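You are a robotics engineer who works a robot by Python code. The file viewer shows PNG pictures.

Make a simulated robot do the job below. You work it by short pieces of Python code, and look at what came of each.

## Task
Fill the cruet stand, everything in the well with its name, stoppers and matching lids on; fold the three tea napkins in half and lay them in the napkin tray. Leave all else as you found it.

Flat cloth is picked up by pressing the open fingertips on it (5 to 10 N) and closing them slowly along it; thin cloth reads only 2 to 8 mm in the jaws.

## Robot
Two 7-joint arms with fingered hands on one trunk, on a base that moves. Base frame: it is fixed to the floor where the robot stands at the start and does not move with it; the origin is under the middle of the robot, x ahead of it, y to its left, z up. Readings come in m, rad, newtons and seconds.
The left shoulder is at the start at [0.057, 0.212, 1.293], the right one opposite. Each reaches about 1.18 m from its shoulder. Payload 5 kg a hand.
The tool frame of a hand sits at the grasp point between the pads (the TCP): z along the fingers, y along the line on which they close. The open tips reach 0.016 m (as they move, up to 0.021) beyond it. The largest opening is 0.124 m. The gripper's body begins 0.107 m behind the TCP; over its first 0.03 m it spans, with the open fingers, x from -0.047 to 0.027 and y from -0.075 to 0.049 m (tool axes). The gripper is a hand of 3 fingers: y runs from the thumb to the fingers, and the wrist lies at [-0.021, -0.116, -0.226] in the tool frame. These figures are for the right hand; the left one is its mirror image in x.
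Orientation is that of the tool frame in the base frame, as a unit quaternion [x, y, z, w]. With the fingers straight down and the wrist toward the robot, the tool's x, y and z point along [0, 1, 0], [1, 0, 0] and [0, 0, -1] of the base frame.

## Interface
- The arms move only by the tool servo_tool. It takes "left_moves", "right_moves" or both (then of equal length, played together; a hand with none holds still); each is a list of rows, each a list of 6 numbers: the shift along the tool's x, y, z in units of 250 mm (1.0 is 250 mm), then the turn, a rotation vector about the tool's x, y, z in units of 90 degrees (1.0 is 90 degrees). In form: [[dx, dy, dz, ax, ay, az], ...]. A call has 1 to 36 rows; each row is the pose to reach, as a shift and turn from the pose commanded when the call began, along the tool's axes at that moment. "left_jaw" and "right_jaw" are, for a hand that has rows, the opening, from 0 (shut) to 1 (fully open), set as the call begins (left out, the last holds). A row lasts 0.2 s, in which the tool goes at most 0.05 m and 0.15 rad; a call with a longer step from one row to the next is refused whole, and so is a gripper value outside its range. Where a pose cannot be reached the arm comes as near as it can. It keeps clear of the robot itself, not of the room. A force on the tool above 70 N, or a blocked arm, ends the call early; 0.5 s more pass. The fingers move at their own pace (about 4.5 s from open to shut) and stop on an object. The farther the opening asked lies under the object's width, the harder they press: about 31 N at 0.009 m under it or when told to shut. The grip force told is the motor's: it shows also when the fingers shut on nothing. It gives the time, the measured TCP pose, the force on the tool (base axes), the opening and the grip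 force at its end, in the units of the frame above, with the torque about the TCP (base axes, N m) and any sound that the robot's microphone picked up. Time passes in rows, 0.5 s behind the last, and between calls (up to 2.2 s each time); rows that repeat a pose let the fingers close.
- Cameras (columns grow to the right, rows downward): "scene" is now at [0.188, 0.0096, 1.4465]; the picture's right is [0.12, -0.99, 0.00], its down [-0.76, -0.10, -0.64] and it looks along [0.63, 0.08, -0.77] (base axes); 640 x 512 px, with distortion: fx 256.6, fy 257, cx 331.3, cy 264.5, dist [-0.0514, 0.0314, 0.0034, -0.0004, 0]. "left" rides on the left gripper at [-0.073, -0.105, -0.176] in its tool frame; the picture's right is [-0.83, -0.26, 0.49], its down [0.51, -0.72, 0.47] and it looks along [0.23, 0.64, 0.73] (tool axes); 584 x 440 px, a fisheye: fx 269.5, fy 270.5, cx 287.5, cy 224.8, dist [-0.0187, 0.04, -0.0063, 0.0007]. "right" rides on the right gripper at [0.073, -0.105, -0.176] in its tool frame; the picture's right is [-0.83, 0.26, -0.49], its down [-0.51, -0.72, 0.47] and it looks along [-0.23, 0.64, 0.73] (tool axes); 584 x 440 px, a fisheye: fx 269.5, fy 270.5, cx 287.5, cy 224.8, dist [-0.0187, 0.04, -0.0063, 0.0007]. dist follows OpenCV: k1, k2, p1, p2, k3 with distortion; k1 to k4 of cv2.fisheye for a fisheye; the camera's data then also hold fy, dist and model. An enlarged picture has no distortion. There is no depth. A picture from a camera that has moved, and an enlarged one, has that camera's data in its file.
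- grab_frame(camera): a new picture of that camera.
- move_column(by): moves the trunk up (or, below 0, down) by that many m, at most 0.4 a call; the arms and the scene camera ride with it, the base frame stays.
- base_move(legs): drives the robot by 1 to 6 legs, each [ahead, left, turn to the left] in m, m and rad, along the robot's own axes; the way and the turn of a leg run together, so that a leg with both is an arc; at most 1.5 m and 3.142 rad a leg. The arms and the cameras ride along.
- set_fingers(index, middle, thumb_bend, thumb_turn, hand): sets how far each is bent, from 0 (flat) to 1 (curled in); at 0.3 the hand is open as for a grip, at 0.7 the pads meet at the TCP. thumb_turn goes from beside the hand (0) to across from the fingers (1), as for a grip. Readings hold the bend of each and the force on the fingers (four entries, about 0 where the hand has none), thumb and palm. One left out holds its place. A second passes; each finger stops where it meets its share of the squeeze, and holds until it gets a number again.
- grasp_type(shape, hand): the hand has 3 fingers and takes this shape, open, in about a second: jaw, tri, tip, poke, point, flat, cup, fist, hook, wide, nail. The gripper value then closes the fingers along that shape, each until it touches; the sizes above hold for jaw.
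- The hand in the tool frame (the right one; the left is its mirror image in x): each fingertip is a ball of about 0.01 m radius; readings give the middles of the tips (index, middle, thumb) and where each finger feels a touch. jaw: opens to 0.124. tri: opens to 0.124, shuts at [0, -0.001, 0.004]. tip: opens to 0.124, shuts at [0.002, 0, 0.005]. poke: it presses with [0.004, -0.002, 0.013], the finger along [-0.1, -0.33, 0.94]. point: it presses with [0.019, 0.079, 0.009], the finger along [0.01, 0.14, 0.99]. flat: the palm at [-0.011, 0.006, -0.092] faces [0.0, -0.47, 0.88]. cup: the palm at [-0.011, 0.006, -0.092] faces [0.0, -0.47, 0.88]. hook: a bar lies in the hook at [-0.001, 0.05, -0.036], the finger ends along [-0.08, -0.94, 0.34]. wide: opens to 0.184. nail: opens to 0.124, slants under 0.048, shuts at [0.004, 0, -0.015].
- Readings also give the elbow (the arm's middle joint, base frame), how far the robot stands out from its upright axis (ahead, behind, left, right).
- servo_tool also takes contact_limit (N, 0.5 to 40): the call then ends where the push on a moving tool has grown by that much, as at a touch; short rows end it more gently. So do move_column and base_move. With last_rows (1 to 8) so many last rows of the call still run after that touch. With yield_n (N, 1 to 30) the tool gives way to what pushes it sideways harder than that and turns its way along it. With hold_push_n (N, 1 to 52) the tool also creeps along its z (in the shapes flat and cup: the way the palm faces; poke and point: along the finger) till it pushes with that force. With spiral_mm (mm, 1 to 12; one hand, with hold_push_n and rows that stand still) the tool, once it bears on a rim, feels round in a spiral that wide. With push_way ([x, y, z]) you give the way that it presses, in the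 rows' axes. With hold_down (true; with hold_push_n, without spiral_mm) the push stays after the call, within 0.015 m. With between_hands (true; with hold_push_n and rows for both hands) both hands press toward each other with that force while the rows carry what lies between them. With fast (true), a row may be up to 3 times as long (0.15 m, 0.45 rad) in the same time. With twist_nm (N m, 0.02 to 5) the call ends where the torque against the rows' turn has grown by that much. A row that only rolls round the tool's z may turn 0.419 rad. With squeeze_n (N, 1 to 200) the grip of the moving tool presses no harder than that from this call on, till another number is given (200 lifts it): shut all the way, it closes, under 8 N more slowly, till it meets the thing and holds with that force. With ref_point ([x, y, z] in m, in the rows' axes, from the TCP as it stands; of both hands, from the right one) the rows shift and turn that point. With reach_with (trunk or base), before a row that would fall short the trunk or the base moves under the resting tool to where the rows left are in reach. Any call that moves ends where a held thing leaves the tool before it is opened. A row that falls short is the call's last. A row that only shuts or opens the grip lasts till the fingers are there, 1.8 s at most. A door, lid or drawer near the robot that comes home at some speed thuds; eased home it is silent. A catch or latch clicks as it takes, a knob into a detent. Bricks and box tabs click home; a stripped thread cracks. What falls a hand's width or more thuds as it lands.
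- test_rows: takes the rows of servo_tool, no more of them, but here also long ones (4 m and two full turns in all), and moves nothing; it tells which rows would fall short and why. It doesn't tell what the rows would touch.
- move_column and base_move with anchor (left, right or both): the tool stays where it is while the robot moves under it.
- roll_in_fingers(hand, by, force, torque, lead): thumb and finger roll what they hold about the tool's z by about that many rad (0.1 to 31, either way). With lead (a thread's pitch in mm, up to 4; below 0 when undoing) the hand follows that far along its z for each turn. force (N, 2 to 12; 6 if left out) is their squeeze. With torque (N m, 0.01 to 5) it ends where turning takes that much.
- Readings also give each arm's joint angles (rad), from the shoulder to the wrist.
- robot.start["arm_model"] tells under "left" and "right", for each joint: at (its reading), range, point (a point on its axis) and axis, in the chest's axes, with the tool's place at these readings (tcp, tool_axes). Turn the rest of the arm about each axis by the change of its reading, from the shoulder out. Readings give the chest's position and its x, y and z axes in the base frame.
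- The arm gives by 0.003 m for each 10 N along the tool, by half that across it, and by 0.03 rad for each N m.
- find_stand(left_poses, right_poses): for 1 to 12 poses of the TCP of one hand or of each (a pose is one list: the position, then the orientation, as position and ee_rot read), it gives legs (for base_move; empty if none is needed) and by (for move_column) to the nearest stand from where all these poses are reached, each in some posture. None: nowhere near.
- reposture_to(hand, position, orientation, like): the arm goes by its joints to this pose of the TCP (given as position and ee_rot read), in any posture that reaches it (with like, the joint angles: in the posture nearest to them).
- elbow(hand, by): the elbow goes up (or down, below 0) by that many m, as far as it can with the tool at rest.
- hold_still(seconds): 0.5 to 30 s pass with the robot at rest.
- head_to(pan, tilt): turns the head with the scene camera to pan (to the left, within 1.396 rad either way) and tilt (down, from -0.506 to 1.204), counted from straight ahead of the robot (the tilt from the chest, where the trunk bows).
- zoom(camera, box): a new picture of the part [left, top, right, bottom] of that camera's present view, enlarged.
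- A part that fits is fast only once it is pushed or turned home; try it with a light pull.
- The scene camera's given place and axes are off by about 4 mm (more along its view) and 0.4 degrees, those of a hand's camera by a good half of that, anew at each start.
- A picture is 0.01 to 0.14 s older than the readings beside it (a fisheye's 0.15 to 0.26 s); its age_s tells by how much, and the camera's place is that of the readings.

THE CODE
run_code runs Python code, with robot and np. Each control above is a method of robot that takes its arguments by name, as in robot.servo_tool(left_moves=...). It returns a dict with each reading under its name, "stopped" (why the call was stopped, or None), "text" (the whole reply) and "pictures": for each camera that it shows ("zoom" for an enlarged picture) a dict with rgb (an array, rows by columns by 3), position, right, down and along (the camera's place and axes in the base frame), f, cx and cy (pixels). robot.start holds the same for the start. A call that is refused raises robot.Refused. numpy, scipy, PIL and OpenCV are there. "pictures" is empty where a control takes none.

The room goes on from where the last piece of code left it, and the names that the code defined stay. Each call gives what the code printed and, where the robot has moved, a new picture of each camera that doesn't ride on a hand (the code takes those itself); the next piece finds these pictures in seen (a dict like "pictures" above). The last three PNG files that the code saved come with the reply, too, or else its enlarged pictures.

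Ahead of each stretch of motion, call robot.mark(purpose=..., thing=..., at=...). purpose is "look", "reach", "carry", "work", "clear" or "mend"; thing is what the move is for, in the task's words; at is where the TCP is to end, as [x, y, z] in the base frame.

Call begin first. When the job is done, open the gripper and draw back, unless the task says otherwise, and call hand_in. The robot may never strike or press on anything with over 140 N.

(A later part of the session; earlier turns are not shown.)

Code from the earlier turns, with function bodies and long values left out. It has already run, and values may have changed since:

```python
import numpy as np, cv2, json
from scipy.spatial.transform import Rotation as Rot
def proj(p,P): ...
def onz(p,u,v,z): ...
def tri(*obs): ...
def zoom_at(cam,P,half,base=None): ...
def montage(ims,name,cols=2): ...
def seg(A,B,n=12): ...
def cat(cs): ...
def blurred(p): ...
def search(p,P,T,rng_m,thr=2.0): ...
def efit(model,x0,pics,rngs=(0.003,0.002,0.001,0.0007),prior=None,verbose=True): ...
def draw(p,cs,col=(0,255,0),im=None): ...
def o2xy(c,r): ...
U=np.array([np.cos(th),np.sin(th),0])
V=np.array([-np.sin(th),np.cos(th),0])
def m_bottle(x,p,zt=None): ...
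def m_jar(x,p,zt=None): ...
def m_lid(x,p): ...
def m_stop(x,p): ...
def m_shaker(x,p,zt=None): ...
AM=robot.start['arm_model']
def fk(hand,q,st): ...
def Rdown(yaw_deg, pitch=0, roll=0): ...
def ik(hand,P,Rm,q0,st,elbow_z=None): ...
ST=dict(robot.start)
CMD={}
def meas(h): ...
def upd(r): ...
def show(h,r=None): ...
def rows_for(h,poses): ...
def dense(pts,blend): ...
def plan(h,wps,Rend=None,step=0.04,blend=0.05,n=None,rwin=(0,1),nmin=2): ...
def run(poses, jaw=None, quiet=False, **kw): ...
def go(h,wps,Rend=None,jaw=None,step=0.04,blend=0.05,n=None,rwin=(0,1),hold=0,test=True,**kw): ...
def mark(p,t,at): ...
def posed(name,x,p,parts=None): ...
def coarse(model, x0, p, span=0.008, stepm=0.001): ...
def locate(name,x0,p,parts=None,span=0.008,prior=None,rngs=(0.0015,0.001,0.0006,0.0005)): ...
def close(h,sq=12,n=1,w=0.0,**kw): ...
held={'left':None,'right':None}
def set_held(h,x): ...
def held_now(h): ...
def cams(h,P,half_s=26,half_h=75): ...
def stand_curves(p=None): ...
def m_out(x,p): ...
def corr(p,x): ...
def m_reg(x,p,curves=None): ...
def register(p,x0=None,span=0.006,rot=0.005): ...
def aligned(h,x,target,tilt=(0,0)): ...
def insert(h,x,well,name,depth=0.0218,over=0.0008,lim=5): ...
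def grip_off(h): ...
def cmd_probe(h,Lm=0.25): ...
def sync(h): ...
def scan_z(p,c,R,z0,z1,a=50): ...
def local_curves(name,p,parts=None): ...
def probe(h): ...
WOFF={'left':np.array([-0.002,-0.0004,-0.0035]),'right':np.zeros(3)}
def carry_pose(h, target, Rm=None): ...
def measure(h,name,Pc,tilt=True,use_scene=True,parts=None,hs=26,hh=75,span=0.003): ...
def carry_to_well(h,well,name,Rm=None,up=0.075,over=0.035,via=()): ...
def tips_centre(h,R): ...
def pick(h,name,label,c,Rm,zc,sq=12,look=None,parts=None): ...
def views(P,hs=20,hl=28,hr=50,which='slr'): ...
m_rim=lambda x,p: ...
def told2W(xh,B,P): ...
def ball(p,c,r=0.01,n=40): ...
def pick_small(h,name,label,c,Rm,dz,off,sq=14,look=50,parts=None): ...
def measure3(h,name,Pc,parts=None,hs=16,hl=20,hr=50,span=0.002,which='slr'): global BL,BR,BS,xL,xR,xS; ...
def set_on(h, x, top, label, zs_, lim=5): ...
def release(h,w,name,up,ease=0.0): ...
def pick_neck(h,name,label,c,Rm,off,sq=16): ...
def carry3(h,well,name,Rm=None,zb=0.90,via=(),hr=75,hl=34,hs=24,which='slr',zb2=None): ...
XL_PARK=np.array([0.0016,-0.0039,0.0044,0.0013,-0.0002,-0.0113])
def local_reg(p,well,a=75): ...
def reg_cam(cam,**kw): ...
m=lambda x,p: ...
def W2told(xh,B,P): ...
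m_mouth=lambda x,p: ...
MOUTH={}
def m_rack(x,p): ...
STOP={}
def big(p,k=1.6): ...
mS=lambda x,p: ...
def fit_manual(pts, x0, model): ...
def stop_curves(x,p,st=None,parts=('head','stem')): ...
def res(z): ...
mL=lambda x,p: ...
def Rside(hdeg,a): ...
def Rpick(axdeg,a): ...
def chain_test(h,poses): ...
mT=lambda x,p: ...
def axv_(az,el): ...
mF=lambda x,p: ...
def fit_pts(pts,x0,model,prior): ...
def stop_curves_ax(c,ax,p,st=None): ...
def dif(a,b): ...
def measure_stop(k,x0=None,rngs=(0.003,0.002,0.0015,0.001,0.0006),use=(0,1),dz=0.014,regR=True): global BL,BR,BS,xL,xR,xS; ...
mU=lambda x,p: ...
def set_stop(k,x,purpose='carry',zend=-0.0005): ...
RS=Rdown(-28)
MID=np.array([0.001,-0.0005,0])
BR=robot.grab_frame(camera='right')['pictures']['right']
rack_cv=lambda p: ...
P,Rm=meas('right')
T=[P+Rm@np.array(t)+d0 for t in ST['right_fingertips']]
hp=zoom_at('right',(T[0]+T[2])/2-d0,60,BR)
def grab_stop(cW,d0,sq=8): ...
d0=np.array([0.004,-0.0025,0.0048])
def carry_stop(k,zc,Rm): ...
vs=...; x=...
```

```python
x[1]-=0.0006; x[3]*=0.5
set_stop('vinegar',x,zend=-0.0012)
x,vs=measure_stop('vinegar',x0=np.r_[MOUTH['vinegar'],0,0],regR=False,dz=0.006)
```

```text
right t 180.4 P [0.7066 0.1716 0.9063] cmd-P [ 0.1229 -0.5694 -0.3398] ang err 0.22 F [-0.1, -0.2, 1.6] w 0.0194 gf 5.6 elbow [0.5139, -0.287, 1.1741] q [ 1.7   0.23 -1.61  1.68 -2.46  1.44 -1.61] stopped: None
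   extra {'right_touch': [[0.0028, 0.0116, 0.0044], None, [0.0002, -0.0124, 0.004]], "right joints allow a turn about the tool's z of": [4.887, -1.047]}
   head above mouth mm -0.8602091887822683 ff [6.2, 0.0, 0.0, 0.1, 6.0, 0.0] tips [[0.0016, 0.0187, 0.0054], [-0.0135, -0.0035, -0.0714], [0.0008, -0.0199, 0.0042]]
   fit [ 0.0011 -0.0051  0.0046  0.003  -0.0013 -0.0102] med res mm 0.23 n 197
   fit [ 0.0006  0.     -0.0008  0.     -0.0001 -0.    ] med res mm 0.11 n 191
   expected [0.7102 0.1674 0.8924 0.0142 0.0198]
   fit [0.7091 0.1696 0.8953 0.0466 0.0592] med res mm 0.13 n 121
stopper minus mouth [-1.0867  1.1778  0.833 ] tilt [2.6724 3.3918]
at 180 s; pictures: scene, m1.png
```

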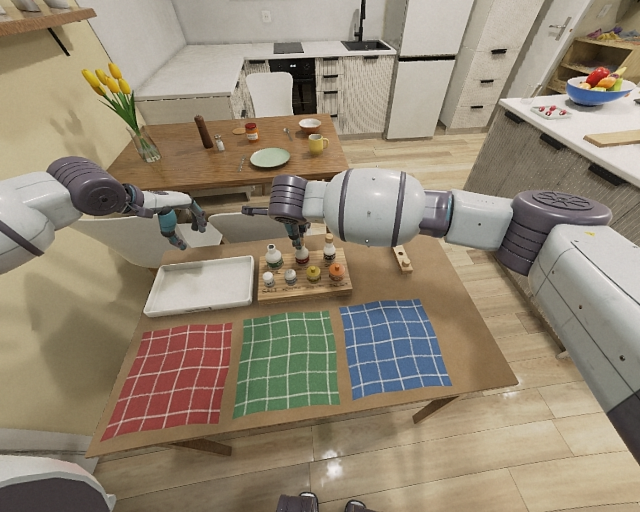

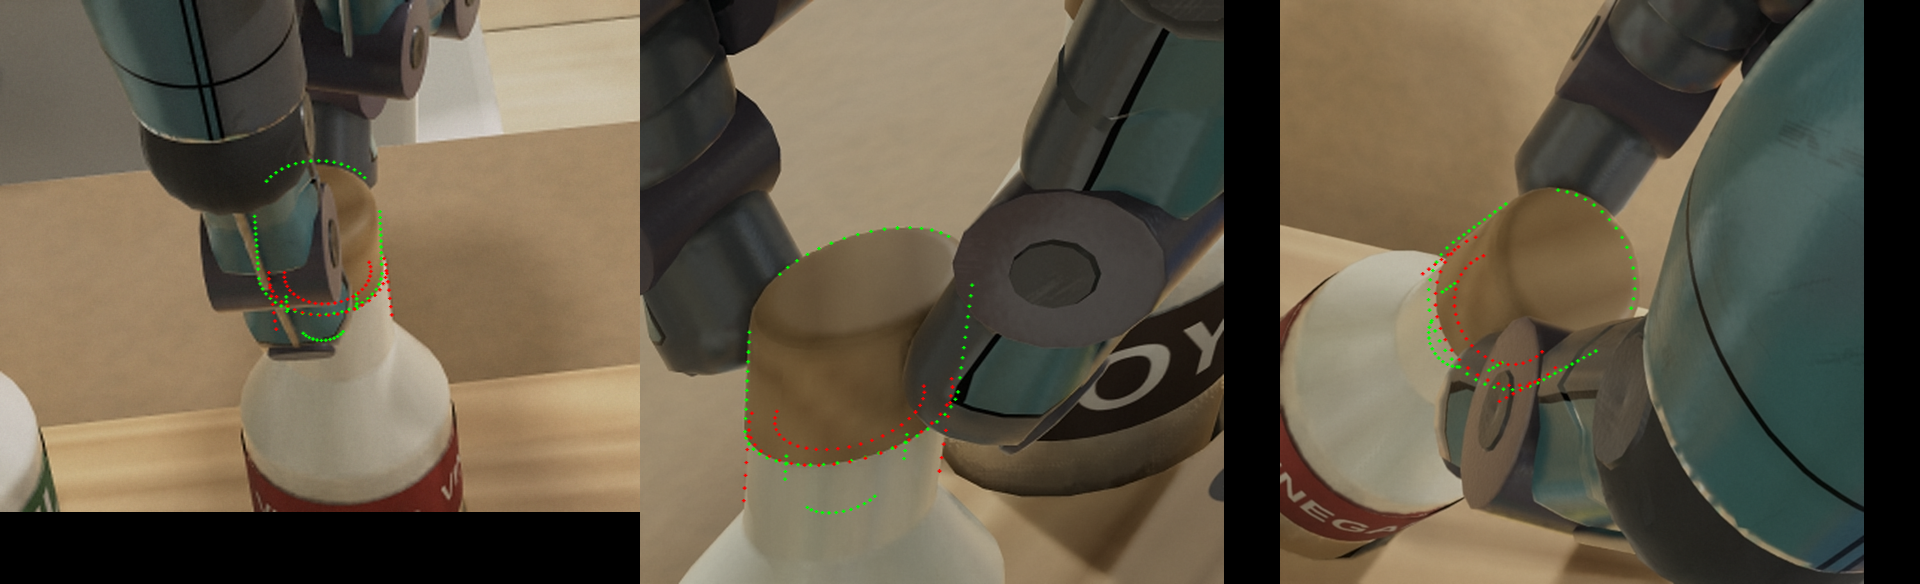

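```python
release('right',0.042,'stopper',0.05)
RS=Rdown(-12); tgt=np.array([*STOP['s1'][:2],0.8198])-d0-RS@MID; P0=CMD['right'][0]
mark('reach','stopper',tgt)
go('right',[P0+[0,0,0.055],tgt+[0,0,0.14],tgt+[0,0,0.045]],RS,blend=0.035,rwin=(0.14,0.9))
BR=robot.grab_frame(camera='right')['pictures']['right']
BL,xL,iL=reg_cam('left',span=0.003); BS,xS,iS=reg_cam('scene')
vs=views([0.748,-0.165,0.83],hs=18,hl=16,which='sl')
STOP['s1']=efit(m_stop,STOP['s1'],vs,rngs=(0.002,0.001,0.0006),prior=[0.003,0.003,0.0002,0.0005,0.0005])
P,Rm=meas('right'); T=[P+Rm@np.array(t)+d0 for t in ST['right_fingertips']]
montage([draw(p,m_stop(STOP['s1'],p),(255,0,0),im=draw(p,[ball(p,t) for t in T])) for p in vs],'m1.png',2); montage(views(MOUTH['vinegar'],hs=14,hl=24,which='sl'),'m2.png')
```

```text
released right 0.0418 [0.1, -0.1, 0.2] None
right t 185.1 P [ 0.7439 -0.1636  0.8603] cmd-P [ 0.033   0.0335 -0.3   ] ang err 0.19 F [0.0, 0.0, 0.1] w 0.0418 gf 0.1 elbow [0.3969, -0.5288, 1.1761] q [ 1.62  0.8  -1.6   1.86 -2.52  1.26 -1.67] stopped: None
   extra {"right joints allow a turn about the tool's z of": [5.061, -0.873]}
   fit [ 0.0009 -0.0048  0.0039  0.0019 -0.0014 -0.0109] med res mm 0.29 n 194
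   fit [ 0.0005 -0.     -0.0007  0.     -0.0001  0.    ] med res mm 0.01 n 190
   fit [ 0.7478 -0.165   0.0123  0.8012  0.8233] med res mm 0.13 n 75
at 185 s; pictures: scene, m1.png, m2.png
```

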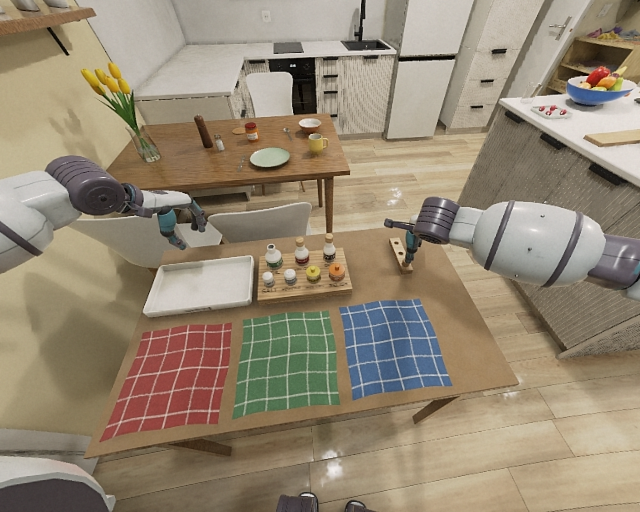

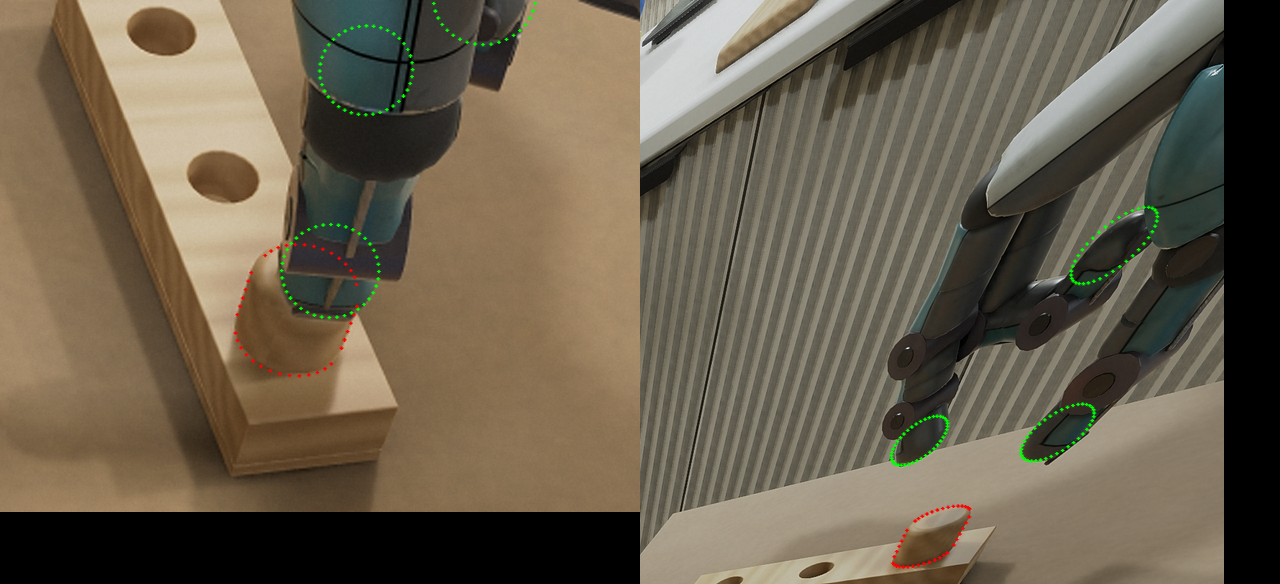

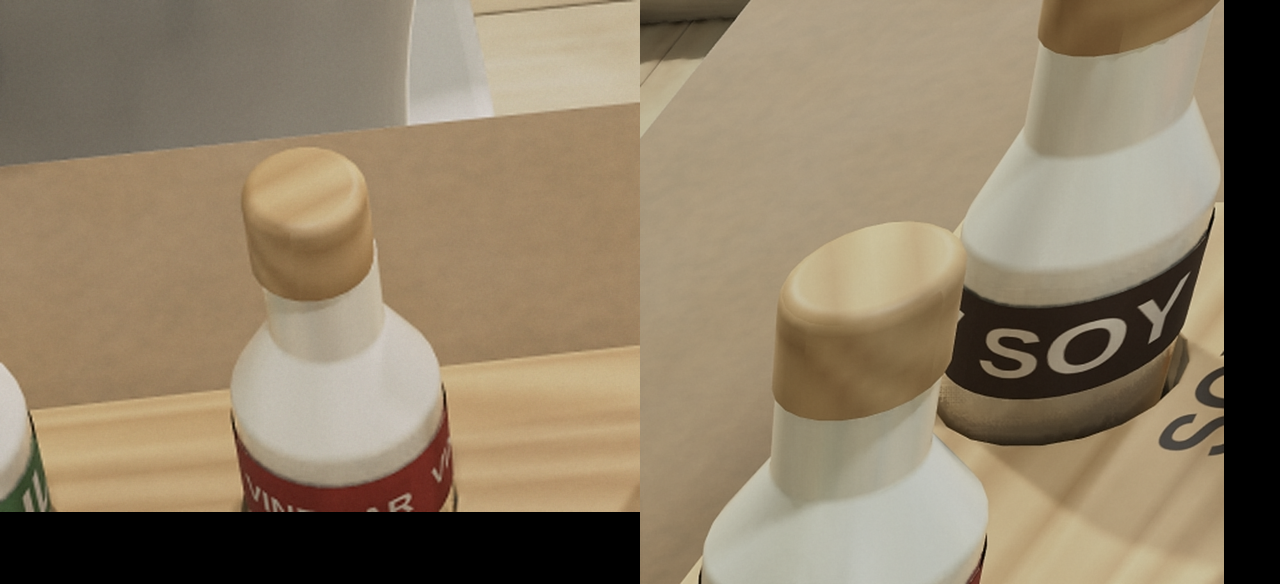

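```python
grab_stop(STOP['s1'],d0)
tc=ST['right_touch']; tp=ST['right_fingertips']
dev=[tc[i][0]-tp[i][0] for i in (0,2)]; print('sideways offset of contacts mm',np.array(dev)*1000)
assert abs(dev[0]+dev[1])/2<0.0013 and ST['right_gripper_width']>0.016
WOFF['right']=np.array([-0.0042,0.0052,-0.004])
carry_stop('oil',0.965,Rdown(-5))
if not ST.get('stopped'): x,vs=measure_stop('oil',regR=False,dz=0.018)
```

```text
right t 186.7 P [ 0.7442 -0.1632  0.8146] cmd-P [-0.1574 -0.4263  0.4   ] ang err 0.19 F [0.1, 0.1, 0.2] w 0.0418 gf 0.0 elbow [0.3962, -0.5212, 1.155] q [ 1.57  0.78 -1.61  1.81 -2.58  1.22 -1.65] stopped: None
   extra {"right joints allow a turn about the tool's z of": [5.236, -0.873]}
right t 188.4 P [ 0.7443 -0.1634  0.8151] cmd-P [-0.2574 -0.2263 -0.1   ] ang err 0.19 F [-0.2, 0.3, -0.1] w 0.0198 gf 8.0 elbow [0.3962, -0.5212, 1.155] q [ 1.57  0.78 -1.61  1.81 -2.58  1.22 -1.65] stopped: None
   extra {'left_mean force': [0.52, -0.35, 0.15], 'right_mean force': [0.03, 0.12, 0.2], 'right_touch': [[0.0026, 0.0126, 0.0052], None, [-0.0005, -0.0121, 0.0043]], "right joints allow a turn about the tool's z of": [5.236, -0.873]}
   tips [[0.0013, 0.0184, 0.0044], [-0.0125, -0.0042, -0.064], [-0.0006, -0.0206, 0.0031]] ff [7.0, 0.0, 0.0, 0.0, 6.9, 0.0]
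sideways offset of contacts mm [1.3 0.1]
right t 193.0 P [0.684  0.2568 0.9326] cmd-P [-0.1013  0.733   0.1251] ang err 0.26 F [0.0, 0.1, -0.2] w 0.0209 gf 5.5 elbow [0.5231, -0.1951, 1.1839] q [ 1.72  0.04 -1.6   1.58 -2.45  1.58 -1.49] stopped: None
   extra {'right_touch': [[0.0019, 0.0124, 0.0052], None, [-0.0006, -0.0115, 0.0033]], "right joints allow a turn about the tool's z of": [4.712, -1.222]}
[[0.0013, 0.0184, 0.0044], [-0.0116, -0.0026, -0.0714], [-0.0006, -0.0206, 0.0031]] [5.7, 0.1, 0.0, 0.0, 5.7, 0.0]
   fit [ 0.0017 -0.0053  0.005   0.004   0.0001 -0.0107] med res mm 0.30 n 193
   (kept parked registration of left )
   fit [ 0.0007 -0.0001 -0.0011  0.0001 -0.0001 -0.0001] med res mm 0.12 n 191
   expected [0.6878 0.2527 0.9185 0.0043 0.0012]
   fit [ 0.6863  0.2523  0.9204 -0.0152  0.0012] med res mm 0.14 n 135
stopper minus mouth [-1.3396 -1.0411 25.8125] tilt [-0.871   0.0672]
at 193 s; pictures: scene, m1.png
```

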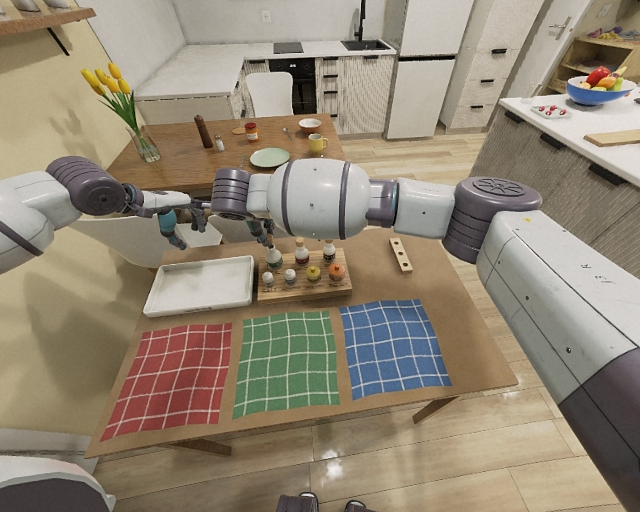

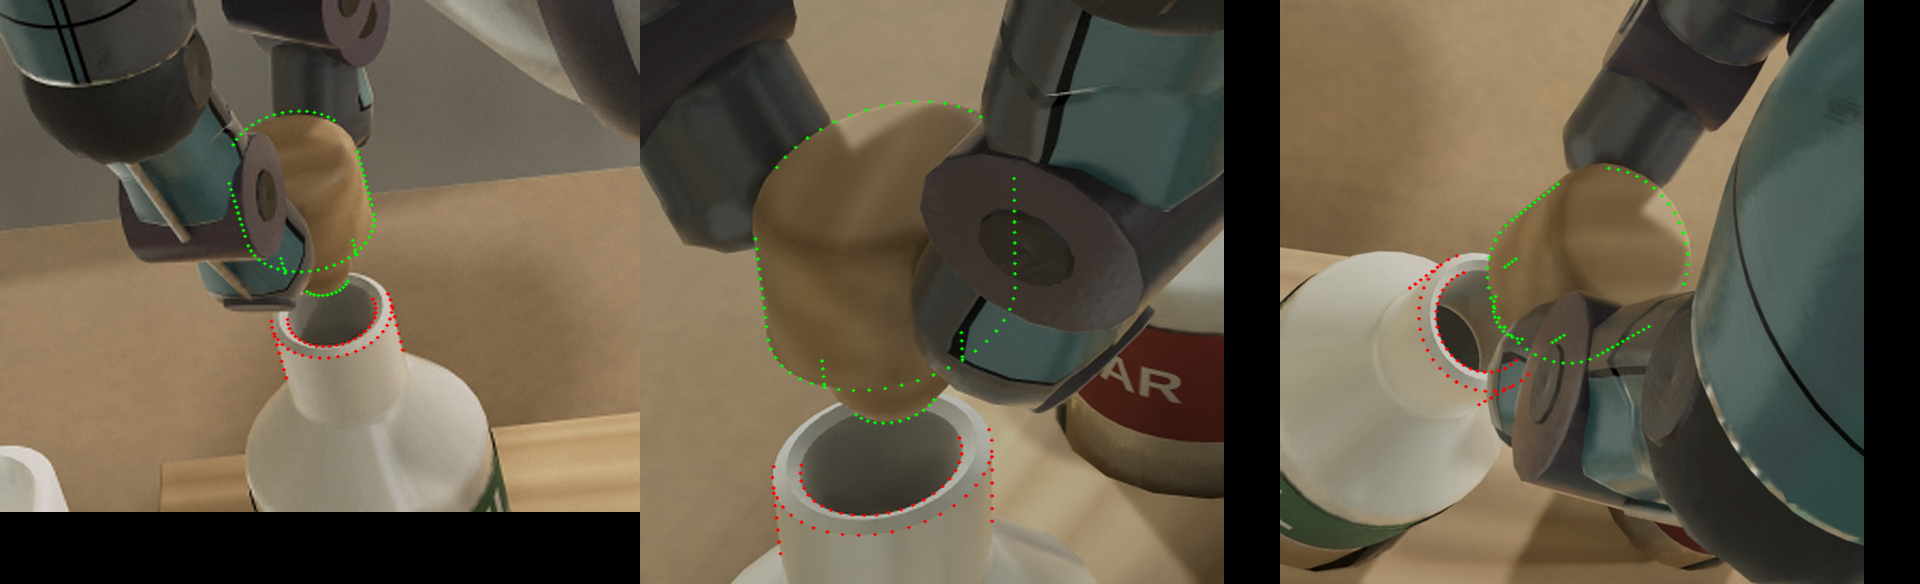

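```python
set_stop('oil',x,zend=-0.0015)
x,vs=measure_stop('oil',x0=np.r_[MOUTH['oil'],0,0],regR=False,dz=0.006)
```

```text
right t 195.4 P [0.6848 0.2578 0.9065] cmd-P [ 0.417   0.4992 -1.106 ] ang err 0.28 F [0.1, 0.1, 1.9] w 0.0209 gf 6.2 elbow [0.519, -0.1949, 1.1709] q [ 1.69  0.04 -1.63  1.56 -2.47  1.54 -1.48] stopped: None
   extra {'right_touch': [[0.0022, 0.0118, 0.0055], None, [0.0001, -0.0123, 0.0034]], "right joints allow a turn about the tool's z of": [2.094, -1.222]}
   head above mouth mm -0.3940336663547095 ff [6.2, 0.1, 0.0, 0.0, 6.0, 0.0] tips [[0.0013, 0.0184, 0.0044], [-0.0116, -0.0026, -0.0714], [0.0004, -0.0214, 0.0029]]
   fit [ 0.0028 -0.0057  0.005   0.0033  0.0028 -0.0109] med res mm 0.27 n 193
   (kept parked registration of left )
   fit [-0.      0.0001 -0.002   0.0001 -0.0016 -0.0001] med res mm 0.10 n 190
   expected [0.6886 0.2539 0.8924 0.0128 0.0009]
   fit [ 0.6882  0.2534  0.8944 -0.1211 -0.1289] med res mm 0.14 n 122
stopper minus mouth [ 0.5621 -0.0145 -0.2661] tilt [-6.9412 -7.3838]
at 195 s; pictures: scene, m1.png
```

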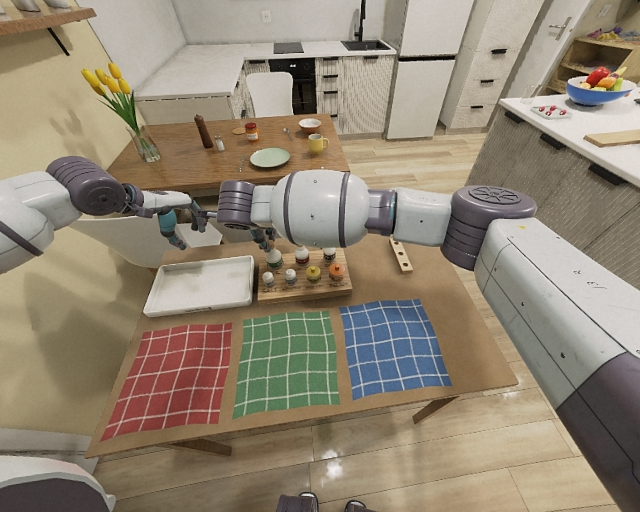

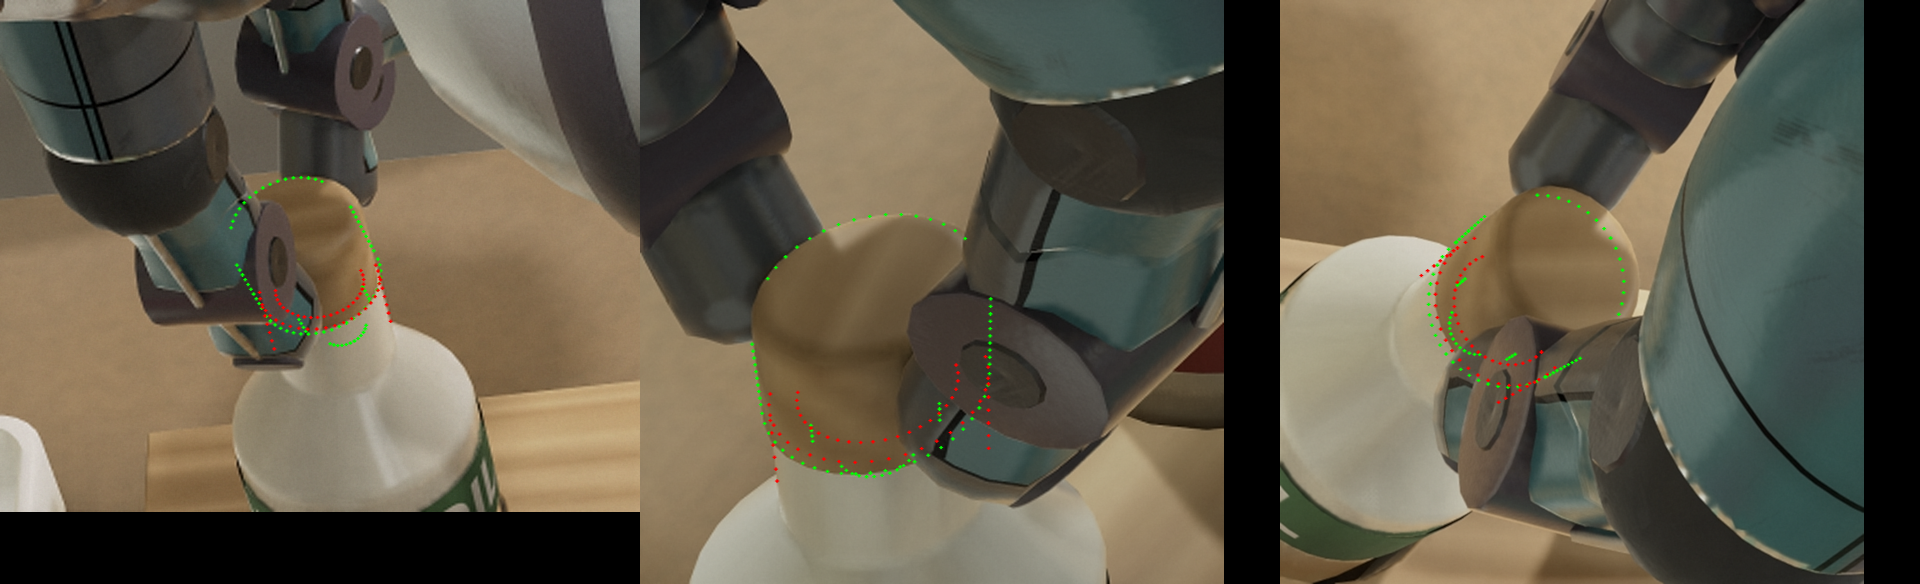

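```python
xS=np.array([0.0006,0,-0.0008,0,0,0])
def uv2xy(u,v,z=0.0): return u*U+v*V+np.array([0,0,z])
def ortho_uv(p,z,u0,u1,v0,v1,res=0.0005,grid=0.05):
    us=np.arange(u1,u0,-res); vs_=np.arange(v1,v0,-res); A,B=np.meshgrid(us,vs_,indexing='ij')
    P=A.reshape(-1,1)*U+B.reshape(-1,1)*V+[0,0,z]; uv=proj(p,P).astype(np.float32)
    im=cv2.remap(p['rgb'],uv[:,0].reshape(A.shape),uv[:,1].reshape(A.shape),cv2.INTER_CUBIC).copy()
    if grid:
        ov=im.copy()
        for x in np.arange(np.ceil(u0/grid)*grid,u1,grid):
            r=int(round((u1-x)/res)); cv2.line(ov,(0,r),(im.shape[1],r),(255,255,0),1)
            for i in (im,ov): cv2.putText(i,'%.2f'%x,(2,r-2),0,0.4,(0,0,0),1)
        for y in np.arange(np.ceil(v0/grid)*grid,v1,grid):
            c=int(round((v1-y)/res)); cv2.line(ov,(c,0),(c,im.shape[0]),(255,255,0),1)
            for i in (im,ov): cv2.putText(i,'%.2f'%y,(c+2,12),0,0.4,(0,0,0),1)
        im=cv2.addWeighted(im,0.7,ov,0.3,0)
    return im
def scene_box(pts,m=6):
    S=robot.grab_frame(camera='scene')['pictures']['scene']; uv=proj(S,np.array(pts)); lo=uv.min(0)-m; hi=uv.max(0)+m
    c=(lo+hi)/2; hh=max((hi-lo)[1],(hi-lo)[0]/1.25)/2; hh=min(hh,255)
    l=int(np.clip(c[0]-hh*1.25,0,640-2.5*hh)); t=int(np.clip(c[1]-hh,0,512-2*hh))
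    return corr(robot.zoom(camera='scene',box=[l,t,int(l+2.5*hh),int(t+2*hh)])['pictures']['zoom'],xS)
def patch(u0,u1,v0,v1,z=0.785): return scene_box([uv2xy(u,v,z) for u in (u0,u1) for v in (v0,v1)])
NV={'red':0.318,'green':0.042,'blue':-0.236}; ims=[]; NP={}
for k,v in NV.items():
    NP[k]=patch(0.29,0.58,v-0.14,v+0.14); ims.append(ortho_uv(NP[k],0.7855,0.28,0.585,v-0.15,v+0.15))
montage(ims,'n1.png',3)
pt=patch(0.59,0.81,0.12,0.47,0.80)
BL=robot.grab_frame(camera='left')['pictures']['left']; lt=corr(zoom_at('left',uv2xy(0.70,0.29,0.79),130,BL),XL_PARK)
montage([pt,lt],'n2.png',2)
montage([ortho_uv(pt,0.807,0.58,0.82,0.10,0.48),ortho_uv(lt,0.807,0.58,0.82,0.10,0.48)],'n3.png',2)
```

```text
at 195 s; pictures: n1.png, n2.png, n3.png
```

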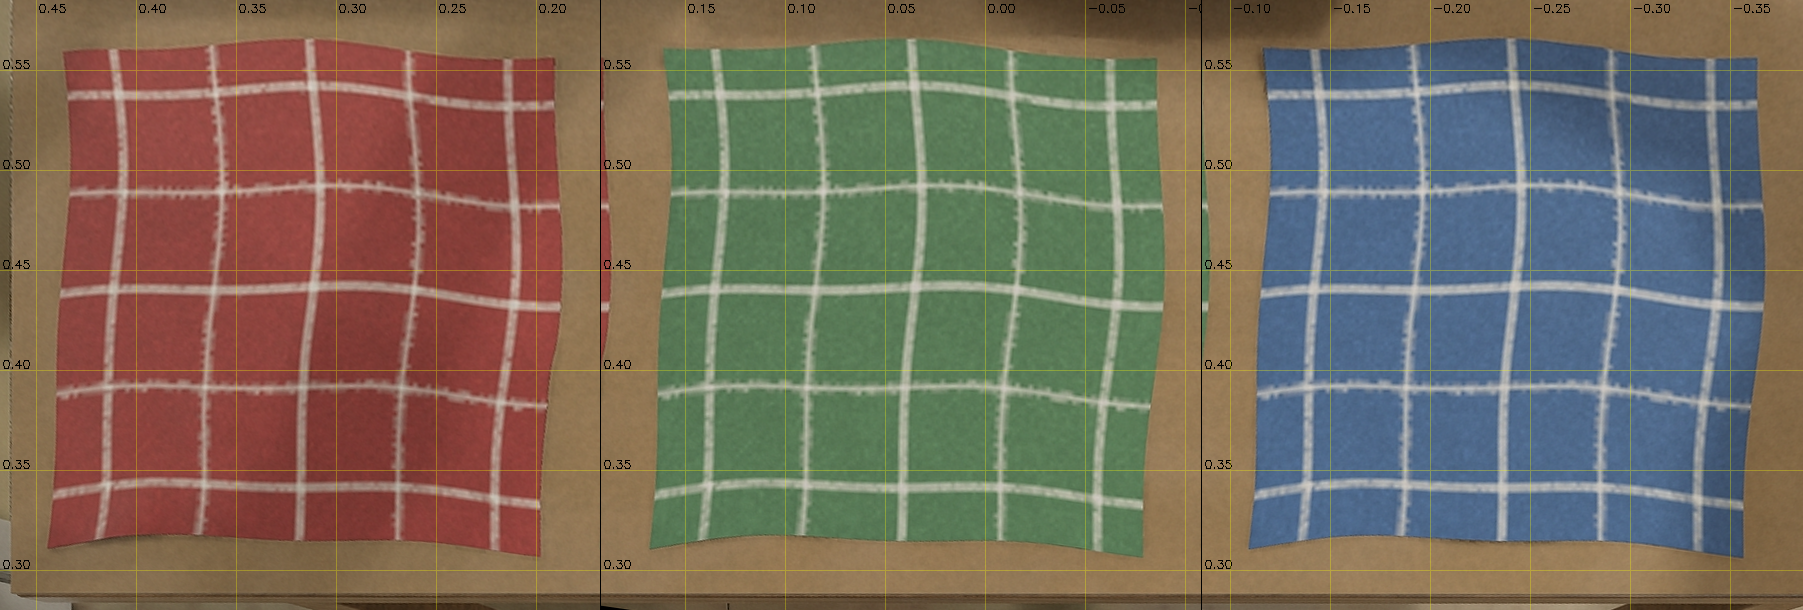

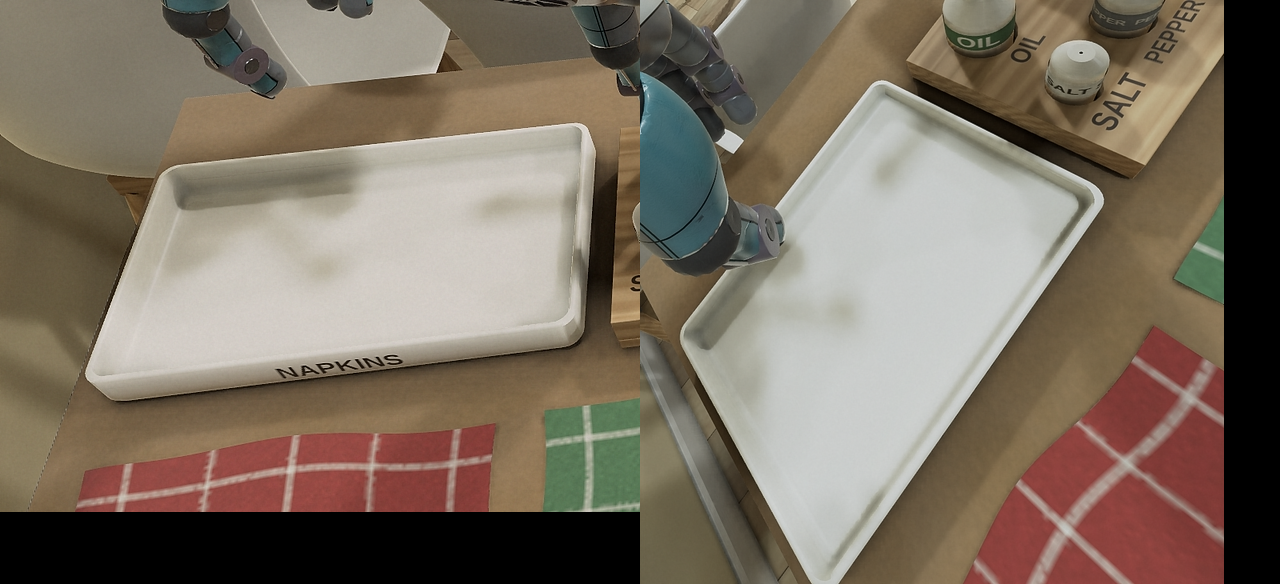

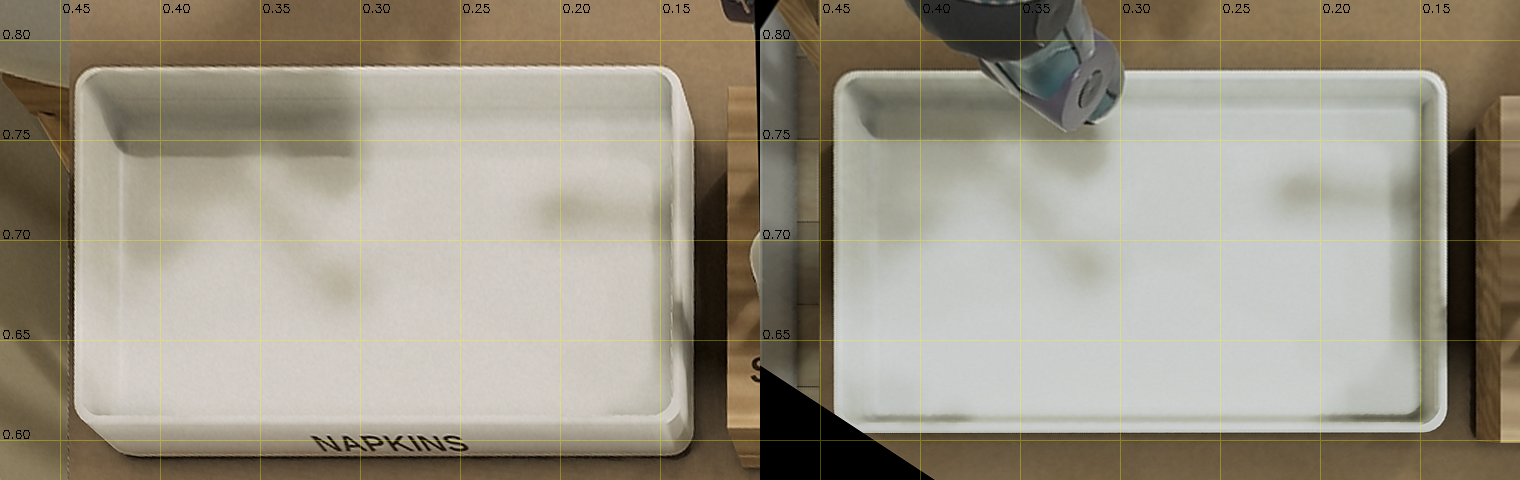

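```python
def m_tray(x,p):
    u0,u1,v0,v1,z=x[:5]; g=0.02
    return [seg(uv2xy(u1,v0+g,z),uv2xy(u1,v1-g,z),30),seg(uv2xy(u0+g,v1,z),uv2xy(u1-g,v1,z),20)]+([seg(uv2xy(u0,v0+g,z),uv2xy(u0,v1-g,z),30),seg(uv2xy(u0+g,v0,z),uv2xy(u1-g,v0,z),20)] if p is lt else [])
xt=efit(m_tray,[0.603,0.784,0.137,0.441,0.81],[pt,lt],rngs=(0.003,0.002,0.001))
print('tray outer',xt)
def chain2(pl,pr):
    t=robot.test_rows(left_moves=[[float(v) for v in r] for r in rows_for('left',pl)],right_moves=[[float(v) for v in r] for r in rows_for('right',pr)])
    return [l for l in t['text'].split('\n') if 'fingertips' not in l]
probe('left'); probe('right')
YT=15.3
def pair(u,v,z,s,dl=0,pitch=0):
    return (uv2xy(u,v+s/2,z),Rdown(YT-dl,pitch)),(uv2xy(u,v-s/2,z),Rdown(YT+dl,pitch))
for k,v in {'red':0.3155,'green':0.039,'blue':-0.2355}.items():
    for s,dl in ((0.19,0),(0.19,8),(0.18,12)):
        way=[pair(0.52,(v+0.17)/2,0.99,0.22,dl),pair(0.438,v,0.90,s,dl),pair(0.438,v,0.795,s,dl),pair(0.44,v,0.94,s,dl),pair(0.5,0.29,0.94,s,dl),pair(0.64,0.29,0.93,s,dl),pair(0.68,0.29,0.84,s,dl),pair(0.73,0.29,0.80,s,dl)]
        print(k,s,dl,chain2([w[0] for w in way],[w[1] for w in way]))
```

```text
fit [0.604  0.7829 0.1381 0.44   0.8112] med res mm 0.13 n 149
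tray outer [0.604  0.7829 0.1381 0.44   0.8112]
red 0.19 0 ['left hand would fall short: row 4 (row 4: joint 4 at its end (1 is at the shoulder); short by 0.013 m and 0.0 rad; another posture of the arm reaches the last pose; with reach_with the robot looks for a place from which the rows are in reach)']
red 0.19 8 ['every row is in reach']
red 0.18 12 ['every row is in reach']
green 0.19 0 ['left hand would fall short: row 1, 2, 3, 4, 5 (row 1: joint 4 at its end (1 is at the shoulder); short by 0.044 m and 0.087 rad; another posture of the arm reaches the last pose; with reach_with the robot looks for a place from which the rows are in reach)']
green 0.19 8 ['left hand would fall short: row 1, 2, 3, 4, 5 (row 1: joint 4 at its end (1 is at the shoulder); short by 0.038 m and 0.052 rad; another posture of the arm reaches the last pose; with reach_with the robot looks for a place from which the rows are in reach)']
green 0.18 12 ['left hand would fall short: row 1, 2, 3, 4, 5 (row 1: joint 4 at its end (1 is at the shoulder); short by 0.034 m and 0.035 rad; another posture of the arm reaches the last pose; with reach_with the robot looks for a place from which the rows are in reach)']
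blue 0.19 0 ['left hand would fall short: row 1, 2, 5, 6, 7 (row 1: joint 4 at its end (1 is at the shoulder); short by 0.062 m and 0.105 rad; another posture of the arm reaches the last pose; with reach_with the robot looks for a place from which the rows are in reach)', 'right hand would fall short: row 5, 6, 7 (row 5: the arm would meet the other arm; short by 0.377 m and 0.0 rad; another posture of the arm reaches the last pose; with reach_with the robot looks for a place from which the rows are in reach)']
blue 0.19 8 ['left hand would fall short: row 1, 2, 3, 5, 6, 7 (row 1: joint 4 at its end (1 is at the shoulder); short by 0.058 m and 0.052 rad; another posture of the arm reaches the last pose; with reach_with the robot looks for a place from which the rows are in reach)', 'right hand would fall short: row 5, 6, 7 (row 5: the arm would meet the other arm; short by 0.358 m and 0.0 rad; another posture of the arm reaches the last pose; with reach_with the robot looks for a place from which the rows are in reach)']
blue 0.18 12 ['left hand would fall short: row 1, 2, 5, 6, 7 (row 1: joint 4 at its end (1 is at the shoulder); short by 0.054 m and 0.052 rad; another posture of the arm reaches the last pose; with reach_with the robot looks for a place from which the rows are in reach)', 'right hand would fall short: row 5, 6, 7 (row 5: the arm would meet the other arm; short by 0.349 m and 0.0 rad; another posture of the arm reaches the last pose; with reach_with the robot looks for a place from which the rows are in reach)']
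at 195 s; pictures: scene
```

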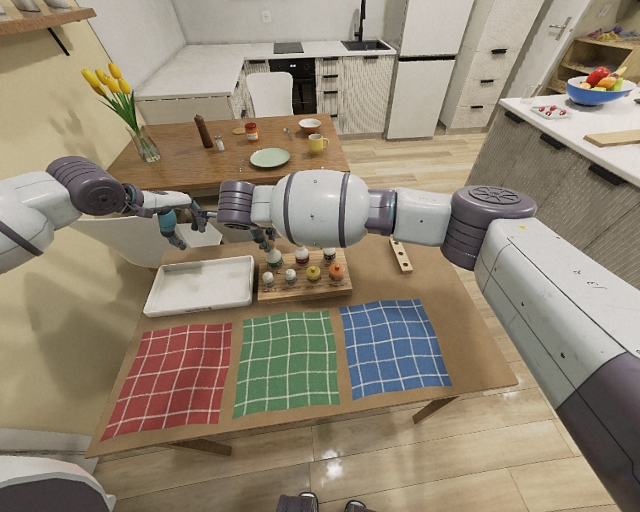

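```python
def pq(p): return [*[float(v) for v in p[0]],*[float(v) for v in Rot.from_matrix(p[1]).as_quat()]]
for dl in (0,8):
  for names in (('red','green','blue'),('red',),('green',),('blue',)):
    way=[]
    for k in names:
        v={'red':0.3155,'green':0.039,'blue':-0.2355}[k]
        way+=[pair(0.438,v,0.795,0.19,dl),pair(0.45,v,0.925,0.19,dl)]
    way+=[pair(0.5,0.17,0.925,0.19,dl),pair(0.63,0.29,0.925,0.19,dl),pair(0.73,0.29,0.80,0.19,dl)]
    r=robot.find_stand(left_poses=[pq(w[0]) for w in way],right_poses=[pq(w[1]) for w in way]); print(dl,names,r['text'])
def fake(u,v,turn,dz):
    Rz=Rot.from_euler('z',turn,degrees=True).as_matrix(); c=Rz@np.array(ST['chest position'])+uv2xy(u,v,dz)
    return {'chest position':c,'chest axes':(Rz@np.array(ST['chest axes']).T).T}
for stand in ((0,0.04,15.3,0.08),(-0.06,0.04,15.3,0.08)):
    fs=fake(*stand); print(stand)
    for nm,(u,v,z) in {'red':(0.438,0.3155,0.795),'red up':(0.45,0.3155,0.925),'green':(0.438,0.039,0.795),'green up':(0.45,0.039,0.925),'blue':(0.438,-0.2355,0.795),'blue up':(0.45,-0.2355,0.925),'tray':(0.73,0.29,0.80)}.items():
        pl,pr=pair(u,v,z,0.19,5)
        ql,el,a=ik('left',*pl,np.array(ST['left_joint angles']),fs,1.15); qr,er,b=ik('right',*pr,np.array(ST['right_joint angles']),fs,1.15)
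        print('  ',nm,ql.round(2),round(el,3),a[3].round(2),'|',qr.round(2),round(er,3),b[3].round(2))
```

```text
0 ('red', 'green', 'blue') legs: [[-0.15, 0.0, 0.0], [0.0, 0.0, 0.262]]
by: -0.3
0 ('red',) legs: [[0.0, 0.0, 0.262]]
by: 0.0
0 ('green',) legs: [[-0.15, 0.0, 0.0], [0.0, 0.0, 0.262]]
by: -0.3
0 ('blue',) legs: [[-0.075, 0.075, 0.0]]
by: 0.0
8 ('red', 'green', 'blue') legs: [[-0.15, 0.0, 0.0], [0.0, 0.0, 0.262]]
by: -0.3
8 ('red',) legs: [[0.0, 0.0, 0.262]]
by: 0.0
8 ('green',) legs: [[-0.075, 0.0, 0.0], [0.0, 0.0, 0.262]]
by: 0.0
8 ('blue',) legs: [[-0.075, 0.075, 0.0]]
by: 0.0
(0, 0.04, 15.3, 0.08)
   red [-0.15  1.05 -0.13  2.2   0.34 -0.8   0.75] 0.0 [-0.21  0.63  1.15] | [ 1.49  0.14 -2.02  1.96 -2.8   1.58 -1.14] 0.0 [ 0.52 -0.07  1.15]
   red up [ 2.29  1.62 -2.57  2.39  0.39 -0.79  1.19] 0.0 [-0.13  0.72  1.35] | [ 1.47  0.2  -1.73  2.13 -2.73  1.79 -1.35] 0.0 [ 0.52 -0.1   1.15]
   green [ 1.25  0.85 -1.82  2.27  0.03 -1.35  1.66] 0.0 [0.15 0.65 1.15] | [ 1.93  0.41 -2.57  2.26 -2.86  1.29 -0.81] 0.012 [ 0.58 -0.2   1.33]
   green up [ 1.17  0.91 -1.45  2.48  0.24 -1.53  1.43] 0.0 [0.12 0.66 1.15] | [ 1.48  0.9  -1.78  2.48 -2.86  1.48 -1.52] 0.0 [ 0.47 -0.42  1.22]
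   blue [ 1.49  0.14 -2.02  1.96  0.34 -1.58  2.  ] 0.0 [0.39 0.4  1.15] | [-0.15  1.06 -0.13  2.2  -2.8   0.8  -2.39] 0.0 [ 0.12 -0.57  1.15]
   blue up [ 1.47  0.2  -1.73  2.13  0.41 -1.79  1.79] 0.0 [0.38 0.43 1.15] | [ 2.29  1.62 -2.57  2.39 -2.75  0.79 -1.95] 0.0 [ 0.23 -0.61  1.35]
   tray [ 1.03  0.97 -1.05  1.64  0.64 -0.79  0.73] 0.0 [0.07 0.67 1.15] | [ 1.47  0.21 -1.67  1.44 -2.69  1.16 -1.7 ] 0.0 [ 0.52 -0.1   1.15]
(-0.06, 0.04, 15.3, 0.08)
   red [ 0.12  1.11 -0.34  2.1   0.39 -0.81  0.79] 0.0 [-0.21  0.64  1.15] | [ 1.49  0.18 -1.94  1.87 -2.79  1.49 -1.26] 0.0 [ 0.46 -0.11  1.15]
   red up [ 0.06  1.08 -0.01  2.28  0.63 -1.07  0.62] 0.0 [-0.22  0.64  1.15] | [ 1.46  0.23 -1.66  2.04 -2.73  1.7  -1.47] 0.0 [ 0.46 -0.13  1.15]
   green [ 1.26  0.84 -1.72  2.18  0.12 -1.27  1.57] 0.0 [0.09 0.63 1.15] | [ 1.97  0.43 -2.57  2.17 -2.86  1.15 -0.85] 0.007 [ 0.52 -0.23  1.35]
   green up [ 1.18  0.88 -1.37  2.36  0.32 -1.47  1.35] 0.0 [0.07 0.64 1.15] | [ 1.18  0.88 -1.37  2.36 -2.82  1.46 -1.8 ] 0.0 [ 0.37 -0.44  1.15]
   blue [ 1.49  0.18 -1.94  1.88  0.35 -1.49  1.88] 0.0 [0.32 0.4  1.15] | [ 0.12  1.11 -0.34  2.1  -2.75  0.81 -2.35] 0.0 [ 0.13 -0.58  1.15]
   blue up [ 1.46  0.23 -1.66  2.04  0.41 -1.7   1.67] 0.0 [0.31 0.42 1.15] | [ 0.06  1.08 -0.01  2.28 -2.51  1.07 -2.53] 0.0 [ 0.12 -0.58  1.15]
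   tray [ 1.14  0.89 -1.12  1.47  0.73 -0.76  0.64] 0.0 [0.07 0.64 1.15] | [ 1.46  0.16 -1.61  1.26 -2.65  1.07 -1.82] 0.0 [ 0.46 -0.09  1.15]
at 195 s; pictures: scene
```

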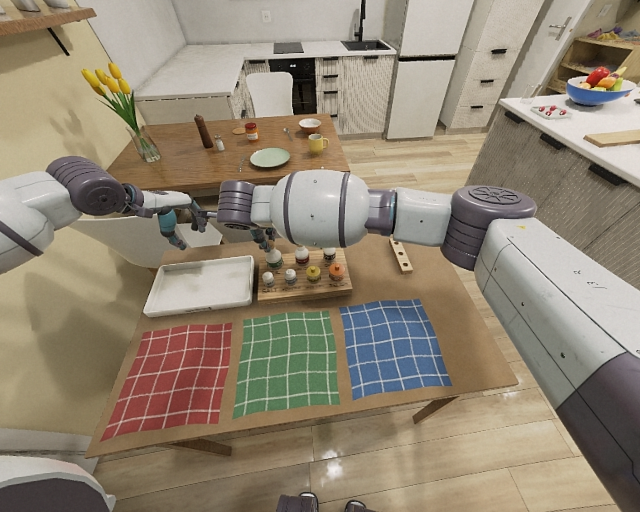

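```python
def margin(h,q):
    rg=np.array(AM[h]['range']); return np.minimum(q-rg[:,0],rg[:,1]-q)
KEY={'red':(0.438,0.3155,0.795),'red up':(0.45,0.3155,0.925),'green':(0.438,0.039,0.795),'green up':(0.45,0.039,0.925),'blue':(0.438,-0.2355,0.795),'blue up':(0.45,-0.2355,0.925),'tray':(0.73,0.29,0.80)}
for stand in ((-0.10,0.06,15.3,0.0),(-0.14,0.06,15.3,0.0),(-0.10,0.06,15.3,0.08),(-0.14,0.06,15.3,0.08)):
    fs=fake(*stand); print(stand)
    for nm,(u,v,z) in KEY.items():
        pl,pr=pair(u,v,z,0.19,6); s=''
        for ez in (1.05,1.15):
            ql,el,a=ik('left',*pl,np.array(ST['left_joint angles']),fs,ez); qr,er,b=ik('right',*pr,np.array([1.2,0.8,-1.3,2,-2.6,1.3,-1.9]),fs,ez)
            ml,mr=margin('left',ql),margin('right',qr)
            s+=' | L j%d %.2f R j%d %.2f ez %.2f %.2f'%(ml.argmin()+1,ml.min(),mr.argmin()+1,mr.min(),a[3][2],b[3][2])
        print('  ',nm.ljust(9),s)
```

```text
(-0.1, 0.06, 15.3, 0.0)
   red        | L j4 0.34 R j5 0.07 ez 1.05 1.05 | L j4 0.34 R j5 0.22 ez 1.15 1.15
   red up     | L j4 0.21 R j5 0.15 ez 1.05 1.05 | L j4 0.21 R j5 0.32 ez 1.15 1.15
   green      | L j4 0.29 R j5 0.00 ez 1.05 1.05 | L j4 0.29 R j5 0.03 ez 1.15 1.15
   green up   | L j4 0.16 R j4 0.14 ez 1.05 1.05 | L j4 0.16 R j4 0.14 ez 1.15 1.15
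   blue       | L j6 0.42 R j5 0.35 ez 1.05 1.05 | L j6 0.54 R j5 0.30 ez 1.15 1.15
   blue up    | L j6 0.20 R j4 0.25 ez 1.05 1.05 | L j6 0.33 R j4 0.25 ez 1.15 1.15
   tray       | L j4 1.04 R j5 0.17 ez 1.05 1.05 | L j4 1.03 R j5 0.41 ez 1.15 1.15
(-0.14, 0.06, 15.3, 0.0)
   red        | L j4 0.42 R j5 0.08 ez 1.05 1.05 | L j4 0.42 R j5 0.24 ez 1.15 1.15
   red up     | L j4 0.30 R j5 0.16 ez 1.05 1.05 | L j4 0.30 R j5 0.33 ez 1.15 1.15
   green      | L j4 0.37 R j5 0.05 ez 1.05 1.05 | L j4 0.37 R j5 0.09 ez 1.15 1.15
   green up   | L j4 0.25 R j4 0.23 ez 1.05 1.05 | L j4 0.25 R j4 0.23 ez 1.15 1.15
   blue       | L j6 0.48 R j5 0.38 ez 1.05 1.05 | L j2 0.56 R j5 0.34 ez 1.15 1.15
   blue up    | L j6 0.26 R j7 0.32 ez 1.05 1.05 | L j6 0.39 R j4 0.34 ez 1.15 1.15
   tray       | L j6 1.06 R j5 0.17 ez 1.05 1.05 | L j3 1.12 R j5 0.46 ez 1.15 1.15
(-0.1, 0.06, 15.3, 0.08)
   red        | L j4 0.46 R j5 0.00 ez 1.05 1.11 | L j4 0.46 R j5 0.06 ez 1.15 1.15
   red up     | L j4 0.29 R j5 0.00 ez 1.05 1.08 | L j4 0.29 R j5 0.14 ez 1.15 1.15
   green      | L j4 0.42 R j5 0.00 ez 1.05 1.25 | L j4 0.42 R j5 0.00 ez 1.15 1.26
   green up   | L j4 0.24 R j5 0.03 ez 1.05 1.05 | L j4 0.24 R j5 0.10 ez 1.15 1.15
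   blue       | L j6 0.50 R j7 0.19 ez 1.05 1.05 | L j2 0.56 R j5 0.22 ez 1.15 1.15
   blue up    | L j6 0.28 R j7 0.16 ez 1.05 1.05 | L j6 0.37 R j4 0.33 ez 1.15 1.15
   tray       | L j2 1.03 R j5 0.00 ez 1.05 1.07 | L j4 1.16 R j5 0.25 ez 1.15 1.15
(-0.14, 0.06, 15.3, 0.08)
   red        | L j4 0.54 R j5 0.00 ez 1.05 1.10 | L j4 0.54 R j5 0.08 ez 1.15 1.15
   red up     | L j4 0.38 R j5 0.00 ez 1.05 1.07 | L j4 0.38 R j5 0.15 ez 1.15 1.15
   green      | L j4 0.49 R j5 0.00 ez 1.05 1.21 | L j4 0.49 R j5 0.00 ez 1.15 1.23
   green up   | L j4 0.33 R j5 0.07 ez 1.05 1.05 | L j4 0.33 R j5 0.15 ez 1.15 1.15
   blue       | L j6 0.56 R j7 0.21 ez 1.05 1.05 | L j2 0.57 R j5 0.26 ez 1.15 1.15
   blue up    | L j6 0.33 R j7 0.16 ez 1.05 1.05 | L j6 0.43 R j7 0.40 ez 1.15 1.15
   tray       | L j2 0.95 R j5 0.00 ez 1.05 1.08 | L j2 1.14 R j5 0.28 ez 1.15 1.15
at 195 s; pictures: none, as the robot has not moved
```

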